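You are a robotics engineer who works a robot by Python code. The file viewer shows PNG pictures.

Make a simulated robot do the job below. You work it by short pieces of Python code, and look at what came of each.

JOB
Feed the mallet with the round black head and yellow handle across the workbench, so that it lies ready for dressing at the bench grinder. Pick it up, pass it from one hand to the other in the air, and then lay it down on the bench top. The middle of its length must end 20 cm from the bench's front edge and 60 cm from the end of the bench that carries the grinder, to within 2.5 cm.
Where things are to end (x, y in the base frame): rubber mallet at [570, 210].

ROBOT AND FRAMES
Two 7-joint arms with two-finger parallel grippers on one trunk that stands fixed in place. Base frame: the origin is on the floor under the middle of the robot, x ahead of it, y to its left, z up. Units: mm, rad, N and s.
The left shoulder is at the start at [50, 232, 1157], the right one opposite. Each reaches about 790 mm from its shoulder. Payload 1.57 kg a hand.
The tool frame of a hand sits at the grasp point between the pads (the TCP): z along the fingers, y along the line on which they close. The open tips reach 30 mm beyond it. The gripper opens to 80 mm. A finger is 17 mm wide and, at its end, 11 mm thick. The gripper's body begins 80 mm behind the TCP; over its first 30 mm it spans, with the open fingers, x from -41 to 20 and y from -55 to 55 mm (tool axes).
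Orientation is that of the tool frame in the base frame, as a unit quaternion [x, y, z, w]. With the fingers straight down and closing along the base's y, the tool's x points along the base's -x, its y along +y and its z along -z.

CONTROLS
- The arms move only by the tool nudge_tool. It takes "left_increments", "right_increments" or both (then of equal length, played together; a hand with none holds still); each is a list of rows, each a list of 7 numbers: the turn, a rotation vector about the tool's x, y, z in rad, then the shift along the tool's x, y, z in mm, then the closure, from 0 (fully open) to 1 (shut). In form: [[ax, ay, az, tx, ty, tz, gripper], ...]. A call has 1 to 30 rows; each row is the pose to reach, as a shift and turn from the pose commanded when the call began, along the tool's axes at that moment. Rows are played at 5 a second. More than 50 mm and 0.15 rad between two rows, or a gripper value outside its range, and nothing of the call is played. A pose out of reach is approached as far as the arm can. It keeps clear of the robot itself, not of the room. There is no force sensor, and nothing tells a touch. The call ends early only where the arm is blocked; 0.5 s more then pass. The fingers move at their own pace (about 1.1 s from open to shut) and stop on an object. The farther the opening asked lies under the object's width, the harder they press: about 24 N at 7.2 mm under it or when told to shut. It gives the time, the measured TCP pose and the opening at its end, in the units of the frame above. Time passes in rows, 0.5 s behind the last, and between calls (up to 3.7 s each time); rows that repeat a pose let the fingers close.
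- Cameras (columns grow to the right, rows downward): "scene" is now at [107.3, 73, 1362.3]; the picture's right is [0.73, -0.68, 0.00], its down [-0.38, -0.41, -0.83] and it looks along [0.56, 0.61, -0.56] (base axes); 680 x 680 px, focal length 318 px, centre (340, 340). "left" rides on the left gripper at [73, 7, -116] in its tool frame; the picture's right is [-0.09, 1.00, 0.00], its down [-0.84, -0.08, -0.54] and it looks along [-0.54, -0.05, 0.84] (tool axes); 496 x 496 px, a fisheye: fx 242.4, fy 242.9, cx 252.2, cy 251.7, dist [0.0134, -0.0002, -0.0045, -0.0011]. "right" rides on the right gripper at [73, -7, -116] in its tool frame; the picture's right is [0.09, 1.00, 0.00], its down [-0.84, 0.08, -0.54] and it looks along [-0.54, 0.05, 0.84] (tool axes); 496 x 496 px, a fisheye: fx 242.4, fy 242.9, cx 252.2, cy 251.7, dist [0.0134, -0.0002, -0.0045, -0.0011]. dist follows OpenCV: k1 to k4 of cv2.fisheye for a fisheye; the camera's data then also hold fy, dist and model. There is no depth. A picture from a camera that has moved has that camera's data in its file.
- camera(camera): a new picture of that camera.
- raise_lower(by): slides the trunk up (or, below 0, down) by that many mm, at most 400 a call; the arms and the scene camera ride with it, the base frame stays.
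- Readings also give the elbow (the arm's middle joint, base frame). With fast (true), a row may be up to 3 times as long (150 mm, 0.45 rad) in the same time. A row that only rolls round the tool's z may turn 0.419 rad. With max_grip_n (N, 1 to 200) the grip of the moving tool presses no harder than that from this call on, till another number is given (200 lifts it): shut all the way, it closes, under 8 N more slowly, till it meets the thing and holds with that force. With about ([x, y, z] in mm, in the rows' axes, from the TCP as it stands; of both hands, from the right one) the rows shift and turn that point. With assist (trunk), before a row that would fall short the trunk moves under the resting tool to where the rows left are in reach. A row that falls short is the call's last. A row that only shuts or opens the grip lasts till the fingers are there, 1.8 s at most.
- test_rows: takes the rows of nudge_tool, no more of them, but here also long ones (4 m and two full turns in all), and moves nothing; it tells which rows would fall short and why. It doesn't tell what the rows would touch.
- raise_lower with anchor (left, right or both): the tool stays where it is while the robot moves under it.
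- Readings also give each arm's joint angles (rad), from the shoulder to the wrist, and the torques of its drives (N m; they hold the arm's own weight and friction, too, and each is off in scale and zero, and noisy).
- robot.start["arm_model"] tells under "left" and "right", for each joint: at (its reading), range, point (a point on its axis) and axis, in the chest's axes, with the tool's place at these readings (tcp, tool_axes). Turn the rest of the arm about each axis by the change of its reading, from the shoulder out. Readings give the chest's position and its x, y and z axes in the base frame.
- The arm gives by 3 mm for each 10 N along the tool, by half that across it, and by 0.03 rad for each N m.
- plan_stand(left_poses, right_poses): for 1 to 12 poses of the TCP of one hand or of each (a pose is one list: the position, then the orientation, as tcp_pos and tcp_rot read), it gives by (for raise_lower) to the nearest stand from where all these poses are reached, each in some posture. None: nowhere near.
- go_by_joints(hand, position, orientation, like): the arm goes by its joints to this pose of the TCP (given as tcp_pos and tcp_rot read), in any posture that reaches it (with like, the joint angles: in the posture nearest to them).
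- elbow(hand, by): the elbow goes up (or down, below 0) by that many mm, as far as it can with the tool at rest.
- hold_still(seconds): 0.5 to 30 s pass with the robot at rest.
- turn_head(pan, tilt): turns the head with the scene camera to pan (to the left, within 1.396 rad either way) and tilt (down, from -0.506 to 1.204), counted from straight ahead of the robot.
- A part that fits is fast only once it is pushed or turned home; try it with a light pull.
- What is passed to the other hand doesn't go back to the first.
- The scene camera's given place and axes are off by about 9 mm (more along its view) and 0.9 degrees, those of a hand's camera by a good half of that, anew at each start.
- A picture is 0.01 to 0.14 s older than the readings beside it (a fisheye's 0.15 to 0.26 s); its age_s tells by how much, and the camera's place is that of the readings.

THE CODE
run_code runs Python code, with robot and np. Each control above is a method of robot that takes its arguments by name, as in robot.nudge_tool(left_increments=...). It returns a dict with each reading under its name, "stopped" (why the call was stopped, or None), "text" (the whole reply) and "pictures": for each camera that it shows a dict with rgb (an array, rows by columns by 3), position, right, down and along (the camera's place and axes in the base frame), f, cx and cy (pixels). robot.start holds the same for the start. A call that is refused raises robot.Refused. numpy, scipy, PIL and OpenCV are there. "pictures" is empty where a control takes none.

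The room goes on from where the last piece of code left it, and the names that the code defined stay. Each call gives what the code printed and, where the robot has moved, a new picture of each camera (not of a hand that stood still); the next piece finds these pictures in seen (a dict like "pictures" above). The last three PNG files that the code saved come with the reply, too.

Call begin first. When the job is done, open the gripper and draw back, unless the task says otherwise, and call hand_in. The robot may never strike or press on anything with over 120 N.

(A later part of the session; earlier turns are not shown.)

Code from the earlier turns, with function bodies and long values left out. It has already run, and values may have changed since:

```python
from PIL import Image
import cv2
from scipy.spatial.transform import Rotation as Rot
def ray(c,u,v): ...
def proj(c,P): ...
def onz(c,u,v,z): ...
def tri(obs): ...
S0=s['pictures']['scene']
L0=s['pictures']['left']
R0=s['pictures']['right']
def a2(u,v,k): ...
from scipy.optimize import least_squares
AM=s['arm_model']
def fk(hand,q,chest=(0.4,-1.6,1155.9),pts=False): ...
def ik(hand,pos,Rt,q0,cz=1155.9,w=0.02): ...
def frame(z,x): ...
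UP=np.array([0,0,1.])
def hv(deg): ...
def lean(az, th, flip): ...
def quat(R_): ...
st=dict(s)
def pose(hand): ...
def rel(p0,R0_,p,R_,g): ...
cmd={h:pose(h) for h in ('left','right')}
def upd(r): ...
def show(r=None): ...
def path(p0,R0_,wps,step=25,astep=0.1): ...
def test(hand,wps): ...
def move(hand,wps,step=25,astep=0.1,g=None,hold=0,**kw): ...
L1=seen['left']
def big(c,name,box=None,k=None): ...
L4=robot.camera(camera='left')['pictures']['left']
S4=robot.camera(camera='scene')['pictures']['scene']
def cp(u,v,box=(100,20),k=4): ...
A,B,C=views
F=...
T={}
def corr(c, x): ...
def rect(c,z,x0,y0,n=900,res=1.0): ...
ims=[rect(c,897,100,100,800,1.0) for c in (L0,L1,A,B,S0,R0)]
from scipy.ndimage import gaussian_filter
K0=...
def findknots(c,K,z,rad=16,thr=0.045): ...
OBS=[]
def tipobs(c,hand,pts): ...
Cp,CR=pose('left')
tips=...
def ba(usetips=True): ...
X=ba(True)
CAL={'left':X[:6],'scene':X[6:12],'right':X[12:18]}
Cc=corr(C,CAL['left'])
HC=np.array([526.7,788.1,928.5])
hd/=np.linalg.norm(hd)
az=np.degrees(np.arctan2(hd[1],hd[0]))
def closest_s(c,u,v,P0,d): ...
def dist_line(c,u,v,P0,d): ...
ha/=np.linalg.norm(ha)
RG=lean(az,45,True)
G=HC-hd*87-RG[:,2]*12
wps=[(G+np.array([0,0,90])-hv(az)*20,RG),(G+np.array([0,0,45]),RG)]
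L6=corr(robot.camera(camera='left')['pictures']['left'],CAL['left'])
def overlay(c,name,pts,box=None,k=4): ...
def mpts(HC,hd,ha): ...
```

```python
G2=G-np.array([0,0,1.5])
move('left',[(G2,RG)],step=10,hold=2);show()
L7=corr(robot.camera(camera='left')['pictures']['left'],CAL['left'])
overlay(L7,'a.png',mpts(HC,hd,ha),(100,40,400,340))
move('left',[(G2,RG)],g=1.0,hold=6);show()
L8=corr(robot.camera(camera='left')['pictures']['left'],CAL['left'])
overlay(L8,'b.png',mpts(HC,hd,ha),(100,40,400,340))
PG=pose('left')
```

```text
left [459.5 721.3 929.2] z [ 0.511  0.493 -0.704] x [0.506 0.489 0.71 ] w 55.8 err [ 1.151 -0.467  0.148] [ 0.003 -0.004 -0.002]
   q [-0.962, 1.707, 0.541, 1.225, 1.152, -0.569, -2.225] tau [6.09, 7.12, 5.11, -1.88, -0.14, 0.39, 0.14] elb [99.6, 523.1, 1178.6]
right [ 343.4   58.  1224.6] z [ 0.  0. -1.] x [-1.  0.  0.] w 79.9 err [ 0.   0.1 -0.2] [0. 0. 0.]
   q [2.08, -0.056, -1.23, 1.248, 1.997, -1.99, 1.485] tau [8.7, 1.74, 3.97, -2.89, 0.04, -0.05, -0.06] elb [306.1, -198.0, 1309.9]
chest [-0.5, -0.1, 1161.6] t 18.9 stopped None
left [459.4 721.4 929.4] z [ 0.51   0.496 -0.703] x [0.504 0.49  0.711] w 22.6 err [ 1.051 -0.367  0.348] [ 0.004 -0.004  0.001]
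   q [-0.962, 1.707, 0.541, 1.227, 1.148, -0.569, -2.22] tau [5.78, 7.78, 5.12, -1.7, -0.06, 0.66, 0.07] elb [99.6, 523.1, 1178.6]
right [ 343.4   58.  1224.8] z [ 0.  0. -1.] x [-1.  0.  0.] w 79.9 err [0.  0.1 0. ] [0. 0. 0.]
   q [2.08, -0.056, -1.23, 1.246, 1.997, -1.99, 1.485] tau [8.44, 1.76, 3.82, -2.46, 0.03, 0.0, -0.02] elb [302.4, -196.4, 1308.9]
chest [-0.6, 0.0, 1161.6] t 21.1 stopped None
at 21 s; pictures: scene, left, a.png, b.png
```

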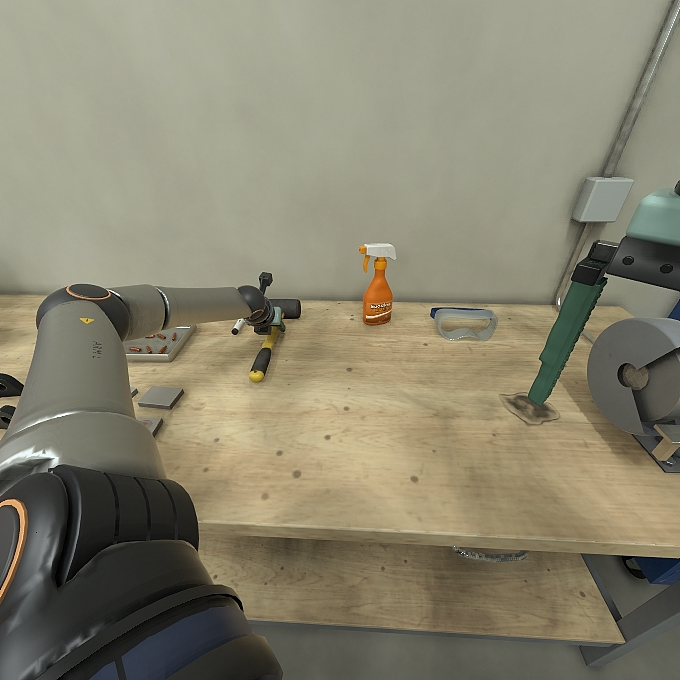

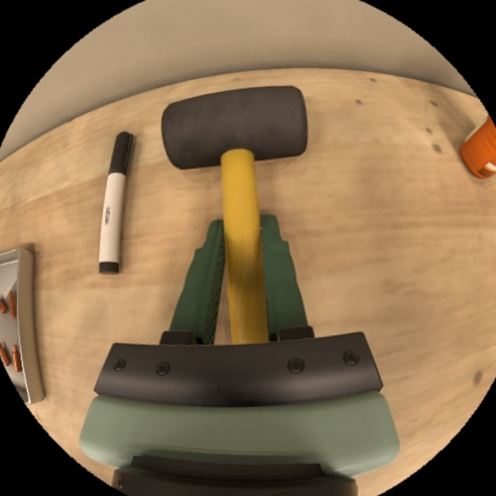

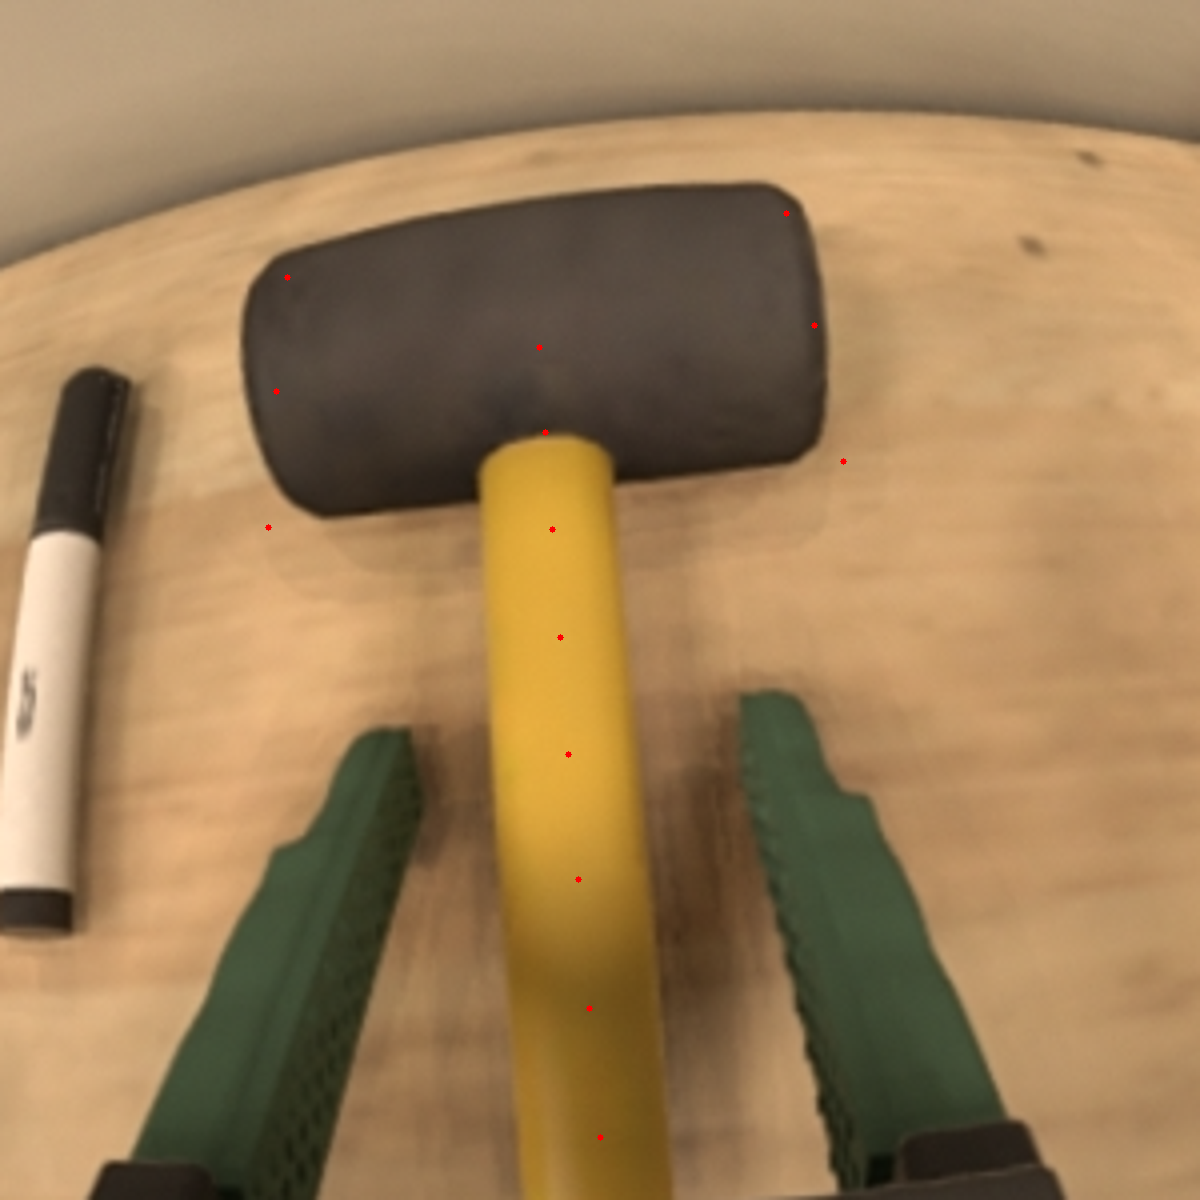

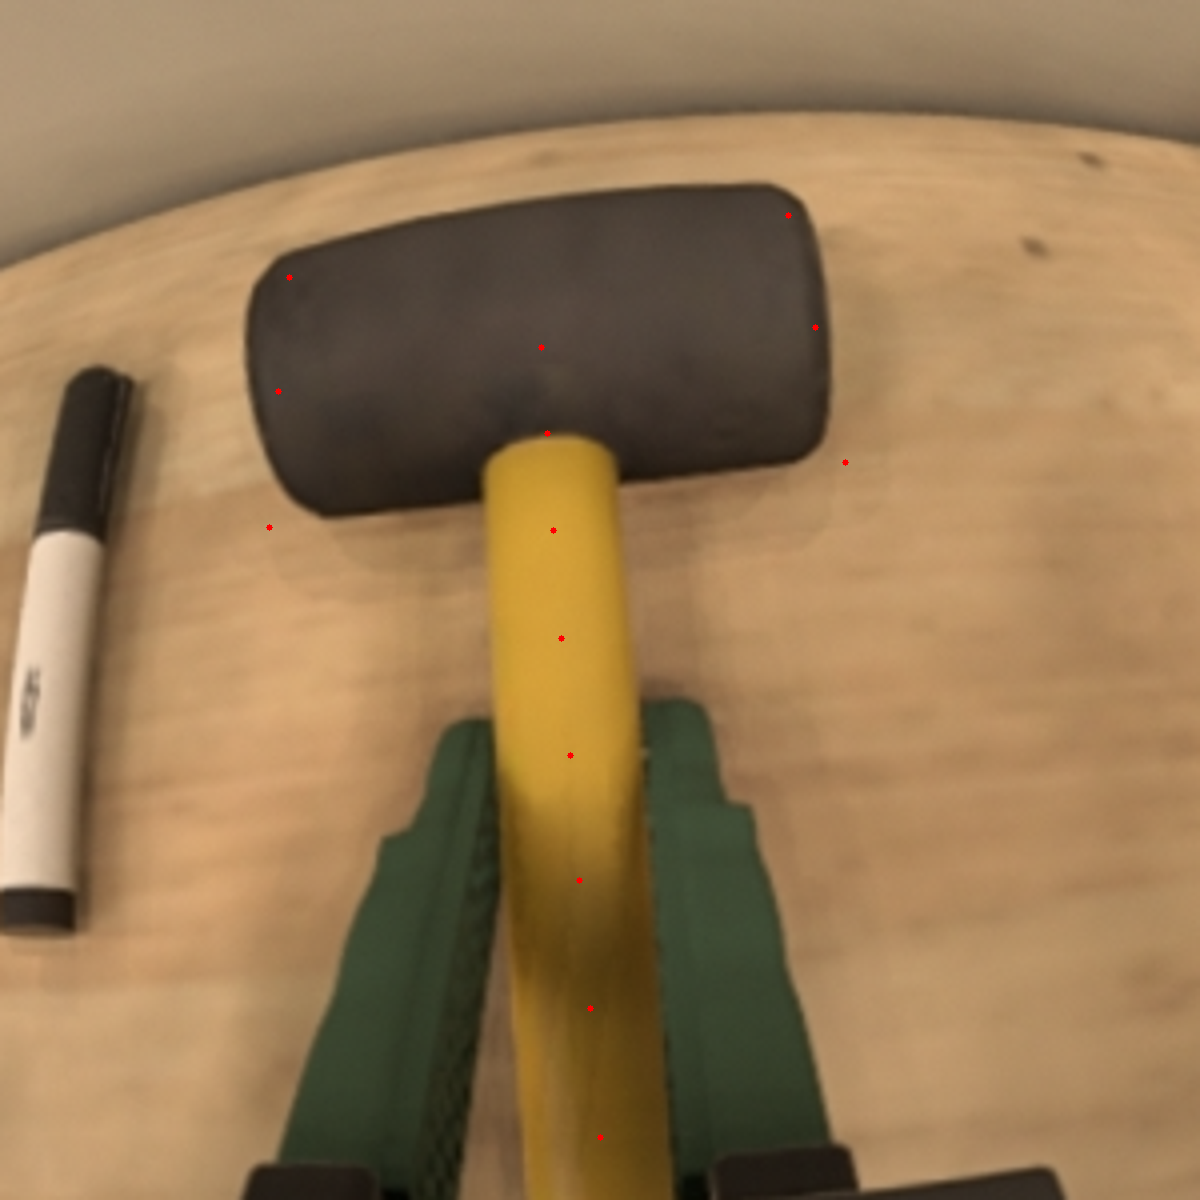

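```python
# mallet in the left tool frame
mL={'HC':PG[1].T@(HC-PG[0]),'hd':PG[1].T@hd,'ha':PG[1].T@ha}
def mallet(hand,m):
    p,R_=pose(hand);return p+R_@m['HC'],R_@m['hd'],R_@m['ha']
move('left',[(G2+np.array([0,0,35]),RG)],step=5,hold=3);show()
L9=corr(robot.camera(camera='left')['pictures']['left'],CAL['left'])
overlay(L9,'a.png',mpts(*mallet('left',mL)),(100,40,400,340))
S9=corr(robot.camera(camera='scene')['pictures']['scene'],CAL['scene'])
overlay(S9,'b.png',mpts(*mallet('left',mL)),(200,240,350,390),6)
```

```text
left [459.  721.8 965.6] z [ 0.509  0.494 -0.705] x [0.507 0.489 0.71 ] w 22.6 err [0.651 0.033 1.548] [ 0.004 -0.001 -0.001]
   q [-0.826, 1.653, 0.583, 1.265, 1.147, -0.71, -2.334] tau [7.67, 10.35, 7.15, -1.85, -0.6, 1.11, 0.18] elb [85.7, 525.5, 1172.0]
right [ 342.9   58.6 1223.3] z [ 0.  0. -1.] x [-1.  0.  0.] w 79.9 err [-0.5  0.7 -1.5] [0. 0. 0.]
   q [2.08, -0.056, -1.23, 1.246, 1.997, -1.99, 1.485] tau [8.43, 1.74, 3.83, -2.45, 0.03, 0.0, -0.02] elb [302.4, -196.4, 1308.9]
chest [-0.2, 0.4, 1161.5] t 23.8 stopped None
at 24 s; pictures: scene, left, a.png, b.png
```

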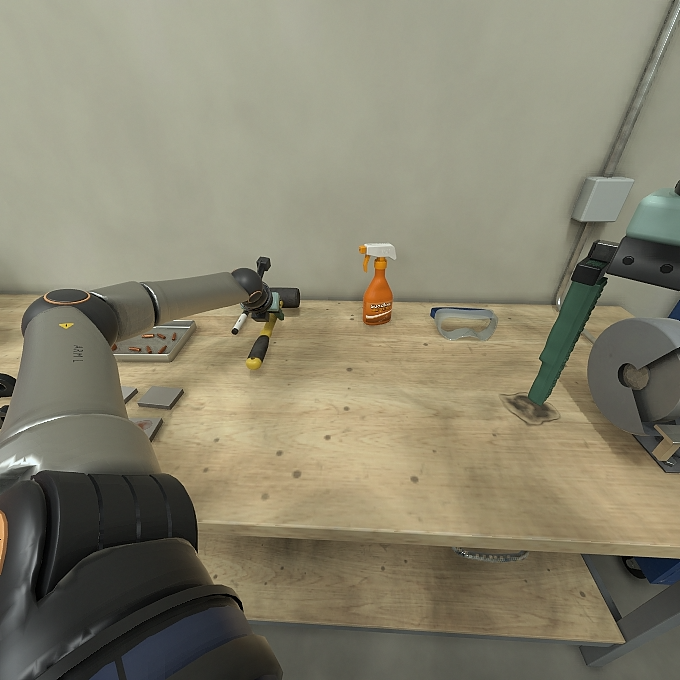

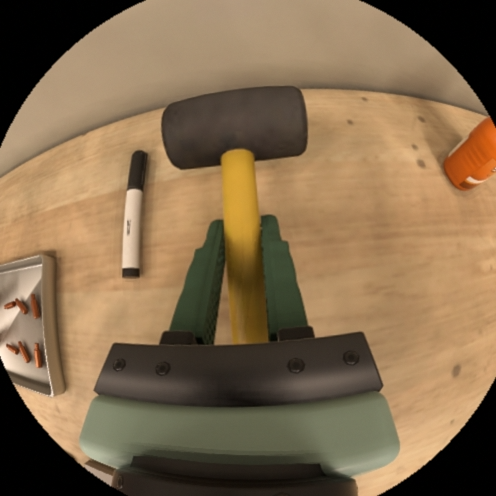

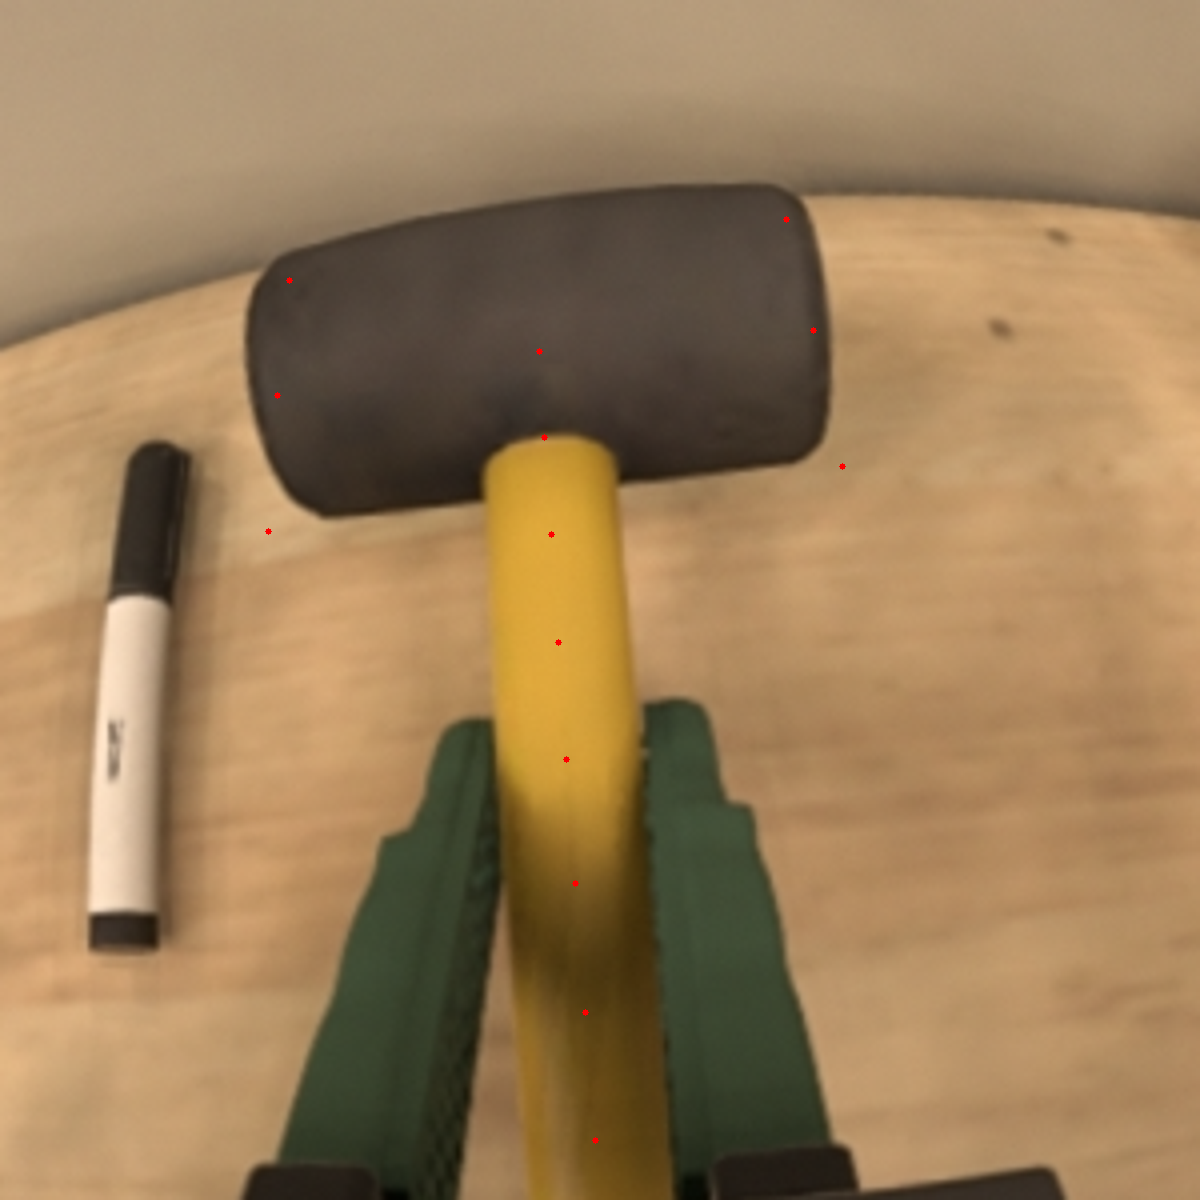

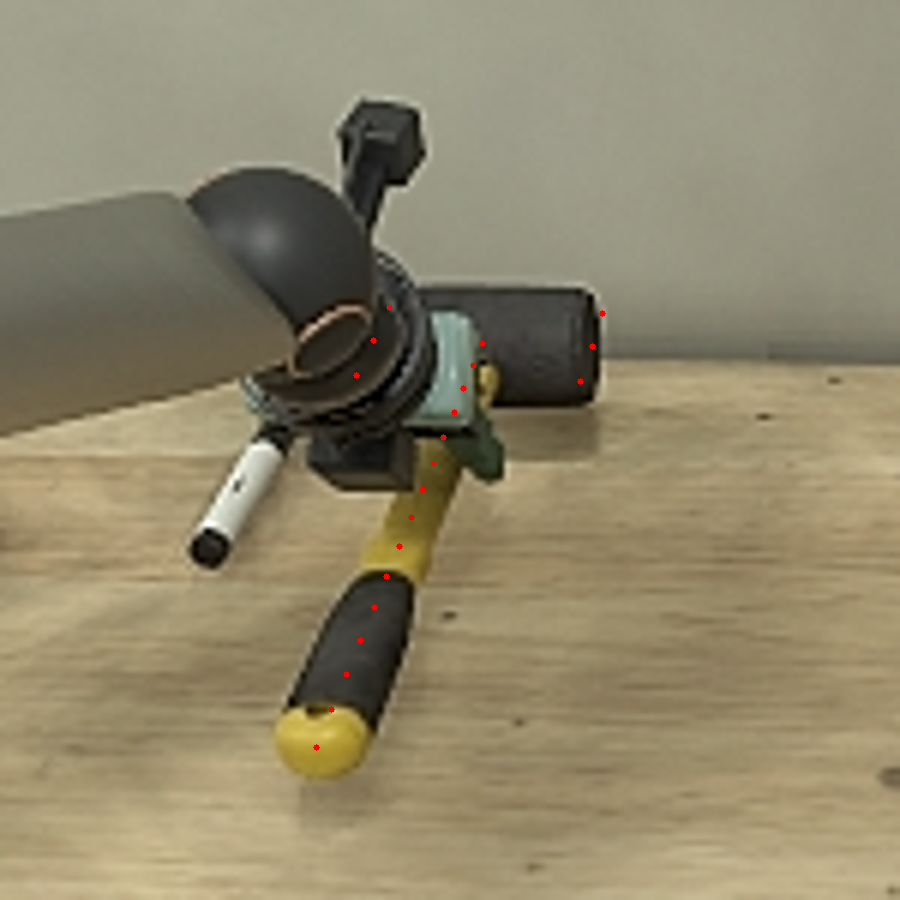

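```python
AZH=-80
PH=np.array([455,225,1010.])
wl=[(np.array([440,690,1010.]),lean(40,45,True)),(np.array([430,560,1010.]),lean(10,45,True)),(np.array([450,400,1010.]),lean(-35,45,True)),(PH,lean(AZH,45,True))]
print(test('left',wl))
q=np.array(st['left_joint angles'])
for i,(p,R_) in enumerate(path(*cmd['left'],wl)):
    q,e=ik('left',p,R_,q)
    if i%4==0: print(i,q,round(e,3))
print(q)
for th in(20,25,30):
    RRh=lean(AZH+180,th,False);pr=PH+hv(AZH)*45
    for azf in (40,45):
        RRf=lean(azf,th,False);pf=np.array([570,210,935.])-hv(azf)*86
        print(th,azf,robot.plan_stand(right_poses=[list(pf)+quat(RRf)])['by'],test('right',[(np.array([400,30,1150.]),RRh),(pr+[0,0,60],RRh),(pr,RRh),(pf+[0,0,60],RRf),(pf,RRf)]))
```

```text
left hand would fall short: row 3, 4 (row 3: joint 1, 7 at its end (1 is at the shoulder); short by 133.0 mm and 0.663 rad; another posture of the arm reaches the last pose; with assist the robot looks for a place from which the rows are in reach)
0 [-0.754  1.579  0.65   1.332  1.107 -0.818 -2.411] 0.0
4 [-0.671  1.357  0.857  1.622  1.075 -1.035 -2.666] 0.0
8 [-0.679  1.236  0.928  1.84   1.234 -1.072 -2.953] 0.0
12 [-1.132  1.357  1.208  1.997  1.37  -0.897 -2.982] 2.767
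16 [-1.132  1.486  1.155  2.123  1.36  -0.848 -2.982] 6.058
20 [-0.465  2.541 -0.298  1.839  0.65   0.752 -2.079] 0.0
24 [-0.632  2.546  0.034  1.741  0.378  0.857 -1.988] 0.0
[-0.632  2.546  0.034  1.741  0.378  0.857 -1.988]
20 40 0.0 every row is in reach
20 45 0.0 every row is in reach
25 40 0.0 every row is in reach
25 45 0.0 every row is in reach
30 40 0.0 every row is in reach
30 45 0.0 every row is in reach
at 24 s; pictures: scene
```

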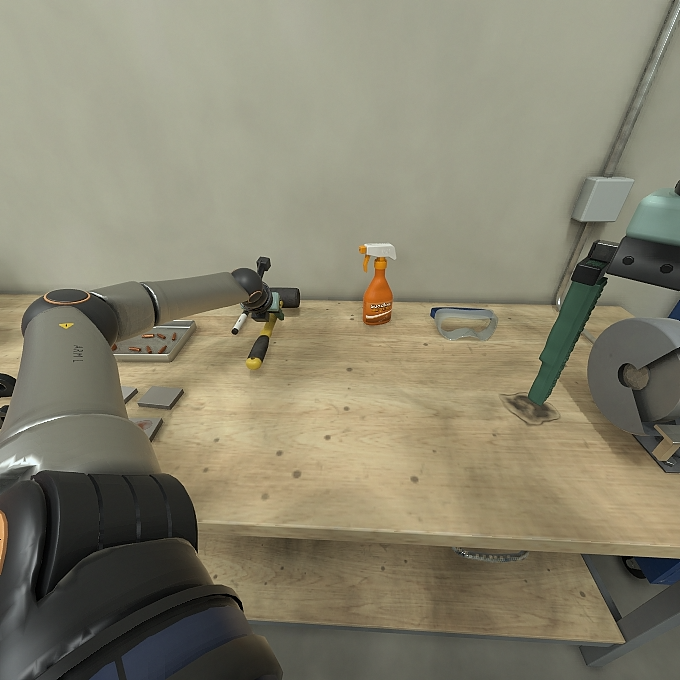

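```python
rng=np.random.default_rng(0)
def sols(hand,p,R_,n=60,cz=1160):
    rg=np.array(AM[hand]['range']);out=[]
    for _ in range(n):
        q,e=ik(hand,p,R_,rng.uniform(rg[:,0],rg[:,1]),cz,w=0.005)
        if e<0.02:
            out.append((min((q-rg[:,0]).min(),(rg[:,1]-q).min()),q,fk(hand,q,(0,0,cz),True)[2][3]))
    return out
for p,a in ((PH,-80),(np.array([450,200,1010.]),-55)):
    o=sols('left',p,lean(a,45,True))
    o.sort(key=lambda t:(np.sign(t[1][5]),np.sign(t[1][4]),t[2][2]))
    print(p,a)
    for m,q,e in o: print(round(m,2),q,e.round())
```

```text
[ 455.  225. 1010.] -80
0.1 [ 2.124 -0.298  2.29   1.741 -1.642 -1.682  0.544] [ 300.  160. 1299.]
0.14 [ 2.167 -0.26   2.351  1.741 -1.689 -1.624  0.55 ] [ 296.  170. 1310.]
0.02 [-0.646  2.495  0.08   1.741 -2.842 -0.833  1.207] [ 208.  408. 1336.]
0.02 [-0.646  2.495  0.08   1.741 -2.842 -0.833  1.207] [ 208.  408. 1336.]
0.02 [ 2.294 -0.109  2.546  1.741 -1.855 -1.427  0.59 ] [ 281.  211. 1342.]
0.02 [-0.643  2.546  0.034  1.741 -2.757 -0.851  1.141] [ 212.  397. 1343.]
0.02 [-0.643  2.546  0.034  1.741 -2.757 -0.851  1.141] [ 212.  397. 1343.]
0.02 [-0.643  2.546  0.034  1.741 -2.757 -0.851  1.141] [ 212.  397. 1343.]
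0.02 [-0.643  2.546  0.034  1.741 -2.757 -0.851  1.141] [ 212.  397. 1343.]
0.02 [ 0.636  0.495  0.054  1.741  1.386 -1.987  2.316] [220. 373. 964.]
0.02 [ 0.636  0.495  0.054  1.741  1.386 -1.987  2.316] [220. 373. 964.]
0.02 [ 0.636  0.495  0.054  1.741  1.386 -1.987  2.316] [220. 373. 964.]
0.04 [ 0.635  0.513  0.038  1.741  1.403 -1.969  2.32 ] [218. 377. 966.]
0.25 [ 0.65   0.721 -0.153  1.741  1.583 -1.755  2.337] [201. 424. 994.]
0.77 [ 1.13   1.161 -1.016  1.741  2.037 -1.24   2.213] [ 175.  495. 1113.]
0.71 [ 1.409  1.203 -1.374  1.741  2.156 -1.138  2.15 ] [ 173.  500. 1144.]
0.7 [ 1.432  1.204 -1.403  1.741  2.165 -1.131  2.144] [ 173.  500. 1146.]
0.69 [ 1.458  1.206 -1.435  1.741  2.176 -1.123  2.138] [ 173.  500. 1149.]
0.65 [ 1.553  1.208 -1.554  1.741  2.214 -1.095  2.115] [ 173.  500. 1158.]
0.57 [ 1.741  1.201 -1.789  1.741  2.295 -1.041  2.065] [ 173.  500. 1177.]
0.48 [ 1.917  1.179 -2.012  1.741  2.383 -0.99   2.007] [ 174.  497. 1196.]
0.02 [-1.132  1.982  1.008  1.741  2.44  -0.961  1.969] [ 175.  495. 1207.]
0.02 [-0.776  2.175  0.469  1.741  2.842 -0.833  1.672] [ 185.  469. 1272.]
0.02 [-0.776  2.175  0.469  1.741  2.842 -0.833  1.672] [ 185.  469. 1272.]
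0.02 [ 0.636  0.495  0.054  1.741 -1.755  1.987 -0.825] [220. 373. 964.]
0.02 [ 0.636  0.495  0.054  1.741 -1.755  1.987 -0.825] [220. 373. 964.]
0.02 [ 0.636  0.495  0.054  1.741 -1.755  1.987 -0.825] [220. 373. 964.]
0.32 [ 0.667  0.787 -0.223  1.741 -1.503  1.686 -0.807] [ 196.  437. 1006.]
0.71 [ 1.019  1.127 -0.866  1.741 -1.16   1.293 -0.902] [ 176.  491. 1098.]
0.75 [ 1.093  1.151 -0.966  1.741 -1.122  1.256 -0.92 ] [ 175.  494. 1108.]
0.77 [ 1.215  1.178 -1.127  1.741 -1.066  1.205 -0.948] [ 174.  497. 1123.]
0.77 [ 1.223  1.18  -1.137  1.741 -1.063  1.202 -0.95 ] [ 174.  497. 1124.]
0.77 [ 1.24   1.183 -1.159  1.741 -1.056  1.196 -0.953] [ 174.  498. 1126.]
0.77 [ 1.27   1.187 -1.198  1.741 -1.043  1.185 -0.96 ] [ 174.  498. 1129.]
0.02 [-1.132  1.983  1.008  1.741 -0.702  0.961 -1.173] [ 175.  495. 1207.]
0.02 [-1.131  1.983  1.008  1.741 -0.702  0.961 -1.173] [ 175.  495. 1207.]
0.02 [ 2.294  1.032 -2.546  1.741 -0.427  0.861 -1.372] [ 181.  479. 1254.]
0.02 [ 2.294  1.032 -2.546  1.741 -0.427  0.861 -1.372] [ 181.  479. 1254.]
0.02 [ 2.294  1.032 -2.546  1.741 -0.427  0.861 -1.372] [ 181.  479. 1254.]
0.28 [-0.703  2.285  0.308  1.741 -0.088  0.81  -1.633] [ 192.  451. 1298.]
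0.26 [-0.694  2.305  0.283  1.741 -0.05   0.808 -1.663] [ 194.  447. 1303.]
0.02 [ 2.005 -0.381  2.127  1.741  1.617  1.826 -2.599] [ 308.  138. 1268.]
0.02 [ 2.294 -0.109  2.546  1.741  1.287  1.427 -2.551] [ 281.  211. 1342.]
0.02 [ 2.294 -0.109  2.546  1.741  1.287  1.427 -2.551] [ 281.  211. 1342.]
0.02 [-0.643  2.546  0.034  1.741  0.384  0.851 -2.   ] [ 212.  397. 1343.]
[ 450.  200. 1010.] -55
0.02 [ 2.352 -0.381  2.497  2.083 -1.421 -1.353  0.707] [ 259.  134. 1344.]
0.02 [ 2.352 -0.381  2.497  2.083 -1.421 -1.353  0.707] [ 259.  134. 1344.]
0.02 [ 2.352 -0.381  2.497  2.083 -1.421 -1.353  0.707] [ 259.  134. 1344.]
0.02 [ 2.352 -0.381  2.497  2.083 -1.421 -1.353  0.707] [ 259.  134. 1344.]
0.02 [ 2.388 -0.334  2.546  2.083 -1.453 -1.293  0.699] [ 255.  146. 1354.]
0.02 [ 2.388 -0.334  2.546  2.083 -1.453 -1.293  0.699] [ 255.  146. 1354.]
0.02 [ 2.388 -0.334  2.546  2.083 -1.453 -1.293  0.699] [ 255.  146. 1354.]
0.02 [-0.489  2.546  0.024  2.083 -2.432 -0.343  1.178] [ 182.  397. 1366.]
0.02 [-0.489  2.546  0.024  2.083 -2.432 -0.343  1.178] [ 182.  397. 1366.]
0.02 [-0.489  2.546  0.024  2.083 -2.432 -0.343  1.178] [ 182.  397. 1366.]
0.02 [ 0.504  0.28   0.164  2.082  1.008 -1.987  2.669] [203. 317. 922.]
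0.02 [ 0.504  0.28   0.164  2.082  1.008 -1.987  2.669] [203. 317. 922.]
0.02 [ 0.504  0.28   0.164  2.082  1.008 -1.987  2.669] [203. 317. 922.]
0.02 [ 0.504  0.28   0.164  2.082  1.008 -1.987  2.669] [203. 317. 922.]
0.02 [ 0.504  0.28   0.164  2.082  1.008 -1.987  2.669] [203. 317. 922.]
0.12 [ 0.489  0.387  0.102  2.082  1.091 -1.891  2.728] [195. 345. 929.]
0.1 [ 0.55   0.927 -0.284  2.082  1.419 -1.358  2.9  ] [ 161.  464. 1016.]
0.08 [ 0.737  1.135 -0.587  2.082  1.542 -1.124  2.922] [ 153.  494. 1072.]
0.14 [ 1.941  1.275 -1.998  2.082  1.828 -0.69   2.86 ] [ 149.  509. 1190.]
0.02 [-1.132  1.876  1.065  2.082  1.848 -0.667  2.85 ] [ 149.  508. 1196.]
0.02 [-0.532  2.283  0.218  2.082  2.842 -0.282  2.073] [ 166.  452. 1319.]
0.02 [-0.532  2.283  0.218  2.082  2.842 -0.282  2.073] [ 166.  452. 1319.]
0.04 [ 0.5    0.302  0.15   2.082 -2.115  1.967 -0.459] [202. 323. 924.]
0.19 [ 0.483  0.462  0.057  2.082 -1.998  1.821 -0.378] [190. 364. 936.]
0.43 [ 0.61   1.022 -0.395  2.082 -1.669  1.256 -0.228] [ 157.  479. 1039.]
0.43 [ 0.697  1.107 -0.53   2.082 -1.618  1.158 -0.22 ] [ 154.  491. 1063.]
0.43 [ 0.829  1.183 -0.709  2.082 -1.565  1.062 -0.218] [ 151.  500. 1088.]
0.43 [ 0.842  1.189 -0.725  2.082 -1.561  1.054 -0.218] [ 151.  500. 1090.]
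0.43 [ 1.001  1.24  -0.921  2.082 -1.517  0.976 -0.221] [ 150.  505. 1111.]
0.43 [ 1.175  1.273 -1.125  2.082 -1.478  0.912 -0.227] [ 149.  508. 1128.]
0.43 [ 1.299  1.287 -1.267  2.082 -1.452  0.873 -0.232] [ 149.  509. 1139.]
0.43 [ 1.352  1.291 -1.329  2.082 -1.442  0.857 -0.235] [ 149.  510. 1143.]
0.43 [ 1.548  1.298 -1.55   2.082 -1.404  0.803 -0.246] [ 148.  510. 1158.]
0.43 [ 1.663  1.297 -1.681  2.082 -1.381  0.771 -0.254] [ 149.  510. 1167.]
0.43 [ 1.685  1.296 -1.705  2.082 -1.376  0.765 -0.255] [ 149.  510. 1169.]
0.43 [ 1.706  1.295 -1.729  2.082 -1.371  0.759 -0.257] [ 149.  510. 1170.]
0.43 [ 1.749  1.293 -1.778  2.082 -1.362  0.747 -0.261] [ 149.  510. 1174.]
0.15 [-1.002  1.903  0.911  2.082 -1.246  0.619 -0.316] [ 150.  505. 1209.]
0.16 [ 2.279  1.193 -2.402  2.082 -1.172  0.556 -0.359] [ 152.  501. 1228.]
0.02 [ 2.388  1.139 -2.546  2.082 -1.079  0.491 -0.421] [ 153.  495. 1246.]
0.41 [-0.741  2.011  0.579  2.082 -1.065  0.483 -0.431] [ 154.  494. 1249.]
0.28 [-0.531  2.286  0.216  2.082 -0.288  0.281 -1.078] [ 166.  452. 1319.]
0.02 [ 2.351 -0.381  2.496  2.082  1.72   1.353 -2.434] [ 259.  134. 1344.]
0.02 [ 2.351 -0.381  2.496  2.082  1.72   1.353 -2.434] [ 259.  134. 1344.]
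0.02 [ 2.351 -0.381  2.496  2.082  1.72   1.353 -2.434] [ 259.  134. 1344.]
0.11 [-0.496  2.452  0.087  2.082  0.405  0.292 -1.7  ] [ 176.  418. 1351.]
0.02 [ 2.388 -0.333  2.546  2.082  1.689  1.293 -2.442] [ 255.  146. 1354.]
at 24 s; pictures: none, as the robot has not moved
```

```python
def check(hand,qa,qb,m,n=10):
    for t in np.linspace(0,1,n+1):
        q=qa+(qb-qa)*t;p,R_,P=fk(hand,q,st['chest position'],True)
        h=p+R_@m['HC'];d=R_@m['hd'];a=R_@m['ha']
        print(round(t,2),'tcp',p.round(),'head',h.round(),'butt',(h-292*d).round(),'pitch',round(np.degrees(np.arcsin(d[2]))),'roll',round(np.degrees(np.arcsin(a[2]))),'elb',P[3].round())
q0=np.array(st['left_joint angles'])
P1=np.array([420,640,1030.]);R1=lean(35,45,True)
q1,e=ik('left',P1,R1,q0,1161);print(q1,e)
PH=np.array([455,225,1020.])
qh,e=ik('left',PH,lean(AZH,45,True),np.array([-0.69,2.305,0.283,1.741,-0.05,0.808,-1.663]),1161);print(qh,e)
check('left',q1,qh,mL)
```

```text
[-0.754  1.332  0.984  1.719  1.002 -1.14  -2.539] 2.4666456385779406e-05
[-0.668  2.309  0.277  1.74  -0.049  0.824 -1.648] 7.781832761023955e-07
0.0 tcp [ 419.  642. 1030.] head [ 496.  697. 1029.] butt [ 258.  530. 1009.] pitch 4 roll 0 elb [  21.  523. 1115.]
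0.1 tcp [ 473.  625. 1066.] head [ 553.  671. 1082.] butt [ 307.  533. 1007.] pitch 15 roll -2 elb [  41.  526. 1134.]
0.2 tcp [ 520.  591. 1099.] head [ 603.  624. 1132.] butt [ 354.  530. 1010.] pitch 25 roll -4 elb [  61.  527. 1154.]
0.3 tcp [ 559.  543. 1126.] head [ 641.  557. 1170.] butt [ 397.  520. 1015.] pitch 32 roll -7 elb [  80.  526. 1174.]
0.4 tcp [ 585.  483. 1144.] head [ 665.  477. 1194.] butt [ 433.  501. 1019.] pitch 37 roll -10 elb [  99.  522. 1195.]
0.5 tcp [ 598.  417. 1148.] head [ 673.  391. 1200.] butt [ 458.  477. 1021.] pitch 38 roll -14 elb [ 117.  515. 1215.]
0.6 tcp [ 595.  353. 1138.] head [ 662.  307. 1187.] butt [ 472.  451. 1019.] pitch 35 roll -16 elb [ 134.  506. 1235.]
0.7 tcp [ 577.  296. 1117.] head [ 634.  232. 1157.] butt [ 473.  429. 1013.] pitch 30 roll -17 elb [ 150.  494. 1254.]
0.8 tcp [ 545.  254. 1086.] head [ 590.  176. 1115.] butt [ 464.  415. 1004.] pitch 22 roll -15 elb [ 165.  480. 1273.]
0.9 tcp [ 503.  230. 1052.] head [ 535.  142. 1066.] butt [445. 412. 998.] pitch 14 roll -9 elb [ 178.  464. 1291.]
1.0 tcp [ 454.  227. 1020.] head [ 472.  134. 1019.] butt [421. 421. 999.] pitch 4 roll 0 elb [ 190.  447. 1308.]
at 24 s; pictures: none, as the robot has not moved
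```

```python
rg=np.array(AM['left']['range']);CH=np.array(st['chest position'])
P1=np.array([410,620,1020.]);R1=lean(35,45,True)
qa,e=ik('left',P1,R1,np.array([-0.6,1.7,0.5,1.7,1.0,-1.,-2.5]),1161);print(qa,e)
N=8
def cost(x):
    Q=np.vstack([qa,x.reshape(N-1,7),qh]);r=list((np.diff(Q,axis=0)*3).ravel())
    for i in range(1,N):
        t=i/N;p,R_=fk('left',Q[i],CH)
        pd=P1+(PH-P1)*t
        d=R_@mL['hd'];a=R_@mL['ha']
        r+=list((p-pd)/np.array([25,50,25]))+[(d[2]-.07)*8,a[2]*8]
        r+=list(np.maximum(0,rg[:,0]+.25-Q[i])*20)+list(np.maximum(0,Q[i]-rg[:,1]+.25)*20)
    return np.array(r)
x0=np.array([qa+(qh-qa)*i/N for i in range(1,N)]).ravel()
r=least_squares(cost,x0);Q=np.vstack([qa,r.x.reshape(N-1,7),qh]);print(Q)
for i in range(N): check('left',Q[i],Q[i+1],mL,1) if i==N-1 else None
for q in Q: check('left',q,q,mL,0)
W=[fk('left',q,CH) for q in Q]
print(test('left',[(np.array([445,700,1010.]),RG)]+W))
```

```text
[-0.598  1.24   0.877  1.824  0.917 -1.222 -2.525] 1.9157623337000092e-05
[[-0.598  1.24   0.877  1.824  0.917 -1.222 -2.525]
 [-0.497  1.309  0.712  1.954  0.836 -1.336 -2.263]
 [-0.383  1.439  0.497  2.063  0.821 -1.397 -2.005]
 [-0.254  1.652  0.236  2.166  0.869 -1.303 -1.79 ]
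 [-0.158  1.919 -0.008  2.259  0.885 -0.994 -1.666]
 [-0.156  2.164 -0.173  2.271  0.77  -0.529 -1.623]
 [-0.235  2.309 -0.201  2.202  0.501 -0.033 -1.609]
 [-0.413  2.317 -0.037  1.987  0.197  0.433 -1.621]
 [-0.668  2.309  0.277  1.74  -0.049  0.824 -1.648]]
0.0 tcp [ 454.  262. 1016.] head [ 510.  186. 1017.] butt [340. 422. 990.] pitch 5 roll 0 elb [ 148.  449. 1336.]
1.0 tcp [ 454.  227. 1020.] head [ 472.  134. 1019.] butt [421. 421. 999.] pitch 4 roll 0 elb [ 190.  447. 1308.]
0.0 tcp [ 409.  622. 1020.] head [ 486.  677. 1019.] butt [248. 510. 999.] pitch 4 roll 0 elb [  15.  516. 1087.]
0.0 tcp [ 420.  573. 1020.] head [ 493.  633. 1017.] butt [ 266.  451. 1002.] pitch 3 roll 0 elb [  33.  520. 1098.]
0.0 tcp [ 430.  521. 1019.] head [ 502.  582. 1016.] butt [ 278.  394. 1002.] pitch 3 roll 0 elb [  55.  526. 1128.]
0.0 tcp [ 438.  465. 1018.] head [ 515.  520. 1015.] butt [276. 352. 999.] pitch 3 roll -1 elb [  76.  526. 1184.]
0.0 tcp [ 443.  414. 1015.] head [ 530.  451. 1014.] butt [261. 340. 993.] pitch 4 roll -1 elb [  85.  509. 1257.]
0.0 tcp [ 451.  371. 1012.] head [ 545.  378. 1013.] butt [255. 361. 986.] pitch 5 roll 0 elb [  94.  479. 1318.]
0.0 tcp [ 452.  310. 1013.] head [ 538.  272. 1014.] butt [274. 393. 986.] pitch 5 roll 0 elb [ 114.  453. 1347.]
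0.0 tcp [ 454.  262. 1016.] head [ 510.  186. 1017.] butt [340. 422. 990.] pitch 5 roll 0 elb [ 148.  449. 1336.]
0.0 tcp [ 454.  227. 1020.] head [ 472.  134. 1019.] butt [421. 421. 999.] pitch 4 roll 0 elb [ 190.  447. 1308.]
every row is in reach
at 24 s; pictures: scene
```

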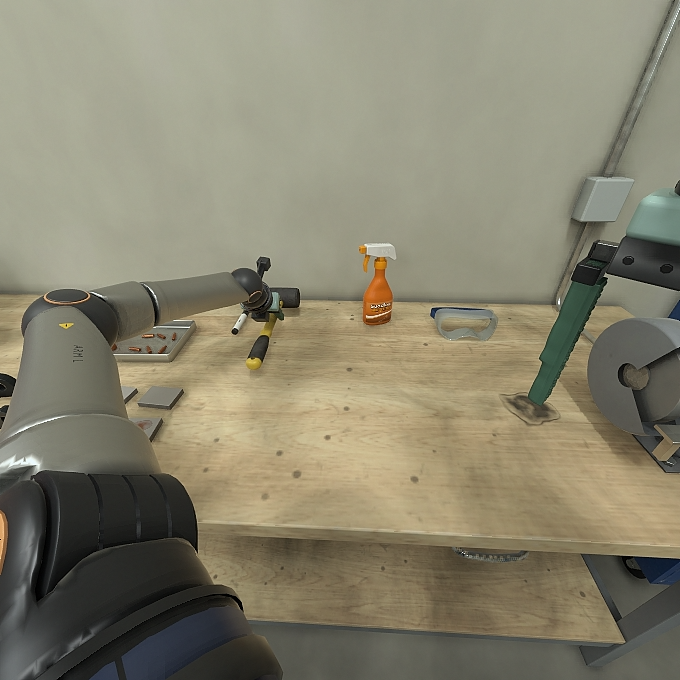

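```python
RRh=lean(AZH+180,22,False)
wr=[(np.array([420,-30,1140.]),RRh)]
print(test('right',wr));move('right',wr,step=30,astep=0.12,g=0.35)
upd(robot.turn_head(pan=0.55,tilt=0.65))
move('left',[(np.array([445,700,1010.]),RG)]+W[:4],step=18,astep=0.07);show()
print(test('left',W[4:]))
```

```text
every row is in reach
left [ 438.9  462.9 1018.6] z [ 0.558  0.413 -0.719] x [0.593 0.407 0.694] w 22.6 err [ 0.755 -1.864  0.883] [-0.003  0.004  0.004]
   q [-0.576, 1.611, 0.579, 2.166, 0.855, -1.337, -1.817] tau [7.06, 8.22, 7.35, -0.86, -1.33, 0.48, 0.15] elb [77.1, 527.5, 1174.4]
right [ 421.   -29.9 1138.1] z [-0.064  0.367 -0.928] x [ 0.161 -0.914 -0.372] w 52.3 err [ 1.   0.1 -1.9] [-0.002 -0.001 -0.   ]
   q [1.709, 0.431, -1.183, 1.574, 1.904, -1.679, -0.494] tau [9.93, -0.26, 4.78, -0.8, 0.12, 0.24, -0.03] elb [324.0, -336.0, 1207.0]
chest [0.2, 0.8, 1164.5] t 32.7 stopped None
every row is in reach
at 33 s; pictures: scene, right, left
```

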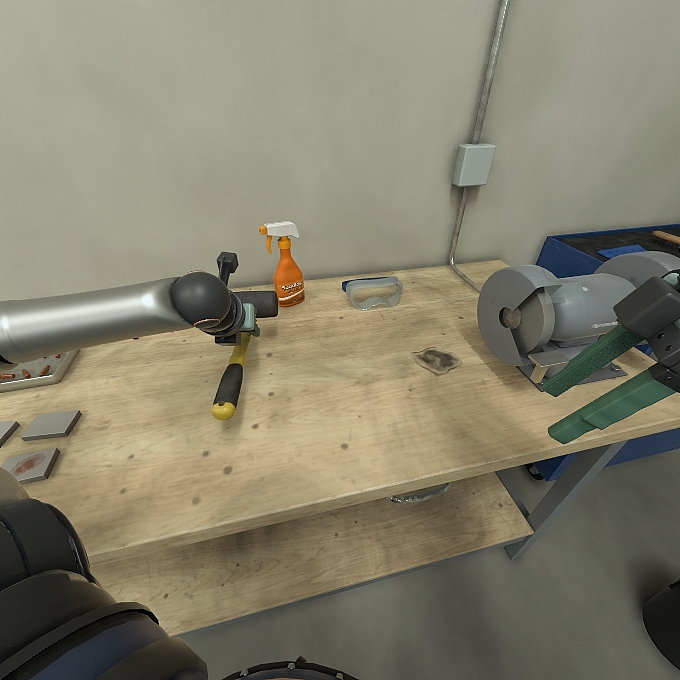

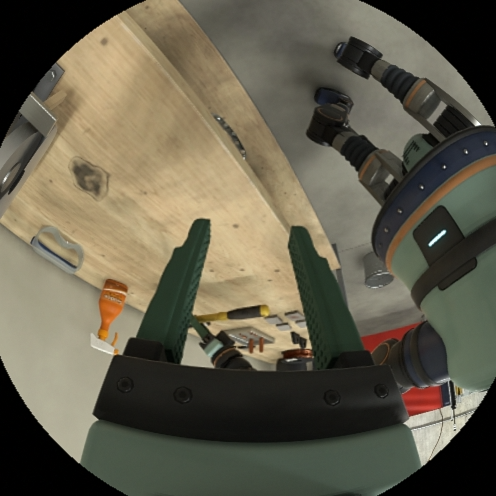

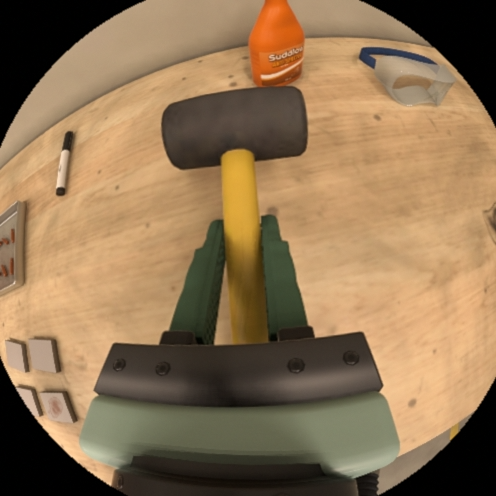

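```python
for w in W[4:]:
    t=test('left',[w])
    if 'every' not in t: print(t);break
    move('left',[w],step=18,astep=0.07);print(st['left_joint angles'],st['left_elbow'],pose('left')[0]-cmd['left'][0])
show()
```

```text
[-0.607, 1.623, 0.595, 2.262, 0.848, -1.239, -1.887] [80.9, 527.2, 1176.5] [-0.735 -0.999  2.204]
[-0.586, 1.545, 0.581, 2.278, 0.927, -1.025, -2.211] [66.2, 528.5, 1153.0] [ 0.697 -1.052  1.437]
[-0.576, 1.581, 0.559, 2.208, 1.335, -0.763, -2.822] [71.6, 527.2, 1165.0] [-0.292 -1.474  1.631]
[-0.407, 2.351, -0.065, 1.988, 0.288, 0.445, -1.693] [150.1, 440.9, 1343.0] [0.843 1.014 1.073]
[-0.639, 2.374, 0.195, 1.745, 0.077, 0.824, -1.745] [194.7, 431.8, 1320.9] [ 0.4 -0.3  2.2]
left [ 454.8  226.7 1022.7] z [ 0.126 -0.697 -0.706] x [ 0.126 -0.695  0.708] w 22.6 err [ 0.4 -0.3  2.2] [-0.001  0.     0.005]
   q [-0.639, 2.374, 0.195, 1.745, 0.077, 0.824, -1.745] tau [10.09, 4.5, 5.36, -3.73, 1.23, 0.42, 0.21] elb [194.7, 431.8, 1320.9]
right [ 420.8  -29.3 1137.7] z [-0.064  0.369 -0.927] x [ 0.161 -0.913 -0.375] w 52.3 err [ 0.8  0.7 -2.3] [ 0.    -0.001 -0.   ]
   q [1.707, 0.426, -1.171, 1.569, 1.902, -1.689, -0.49] tau [10.13, -0.07, 4.64, -0.8, 0.13, 0.22, -0.02] elb [321.4, -338.0, 1208.9]
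chest [-0.4, 0.4, 1162.3] t 44.5 stopped None
at 44 s; pictures: scene, left
```

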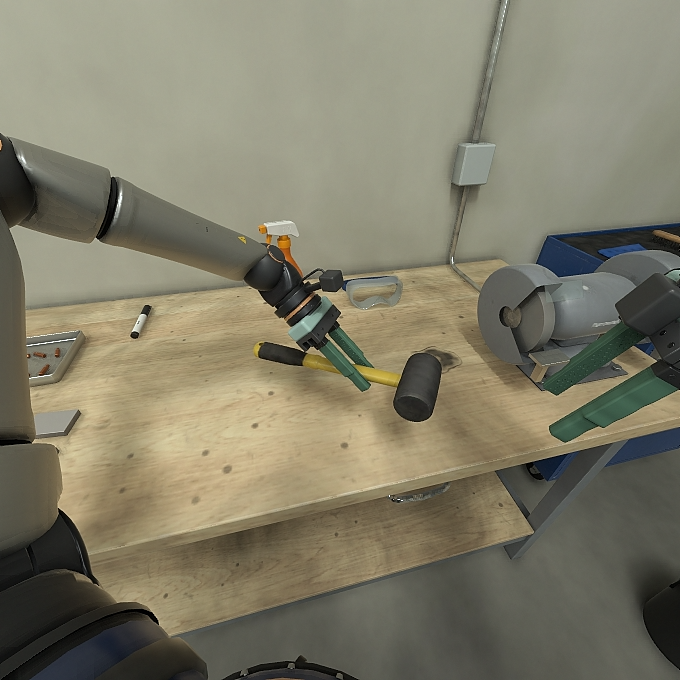

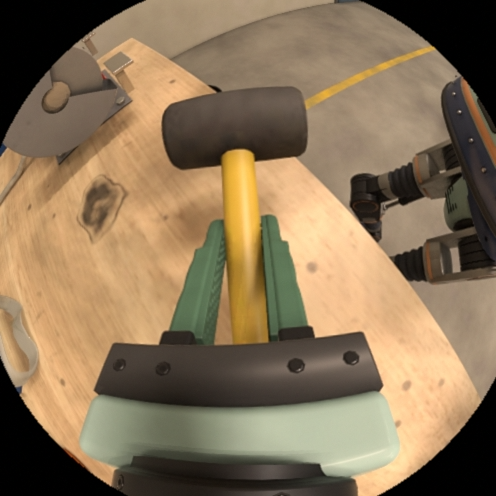

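```python
H,d,a=mallet('left',mL);azm=np.degrees(np.arctan2(d[1],d[0]));print(H,d,a,azm)
RRh=lean(azm+180,21,False)
GR=H-d*49-RRh[:,2]*12.5
print(GR)
wr=[(GR-RRh[:,2]*120+np.array([0,0,10]),RRh),(GR-RRh[:,2]*55,RRh)]
print(test('right',wr+[(GR,RRh)]))
move('right',wr,step=20,hold=2);show()
def fpts(hand):
    p,R_=pose(hand);w=st[hand+'_width']/2
    return [p+R_@[x,y,30] for x in(-8.5,8.5) for y in(-w,w)]
def look(boxes={}):
    out={}
    for i,cam in enumerate(('scene','left','right')):
        c=corr(robot.camera(camera=cam)['pictures'][cam],CAL[cam]);out[cam]=c
        b=boxes.get(cam,(100,20,400,320));k=1200//(b[2]-b[0])
        overlay(c,'abc'[i]+'.png',mpts(*cur())+fpts('right')+fpts('left'),b,k)
    return out
cur=lambda: mallet('left',mL)
V=look({'scene':(290,250,490,450),'right':(100,100,400,400)})
```

```text
[ 472.585  133.636 1021.385] [ 0.177 -0.982  0.07 ] [-0.984 -0.177  0.001] -79.7782253211612
[ 464.706  177.333 1029.645]
every row is in reach
left [ 455.2  226.9 1023.1] z [ 0.126 -0.697 -0.706] x [ 0.126 -0.695  0.708] w 22.6 err [ 0.8 -0.1  2.6] [-0.001  0.     0.005]
   q [-0.639, 2.374, 0.195, 1.744, 0.077, 0.824, -1.745] tau [10.23, 4.42, 5.23, -3.54, 1.13, 0.36, 0.18] elb [194.7, 431.8, 1320.9]
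right [ 468.5  158.  1079.3] z [-0.065  0.357 -0.932] x [ 0.164 -0.917 -0.363] w 52.3 err [ 0.297  0.065 -1.692] [ 0.004  0.002 -0.001]
   q [1.693, -0.227, -1.292, 0.829, 1.721, -1.546, -0.658] tau [11.22, 0.6, 3.76, 0.89, 0.17, 0.2, -0.02] elb [329.3, -146.9, 1200.0]
chest [-0.4, 0.4, 1162.4] t 47.5 stopped None
at 48 s; pictures: scene, right, a.png, b.png, c.png
```

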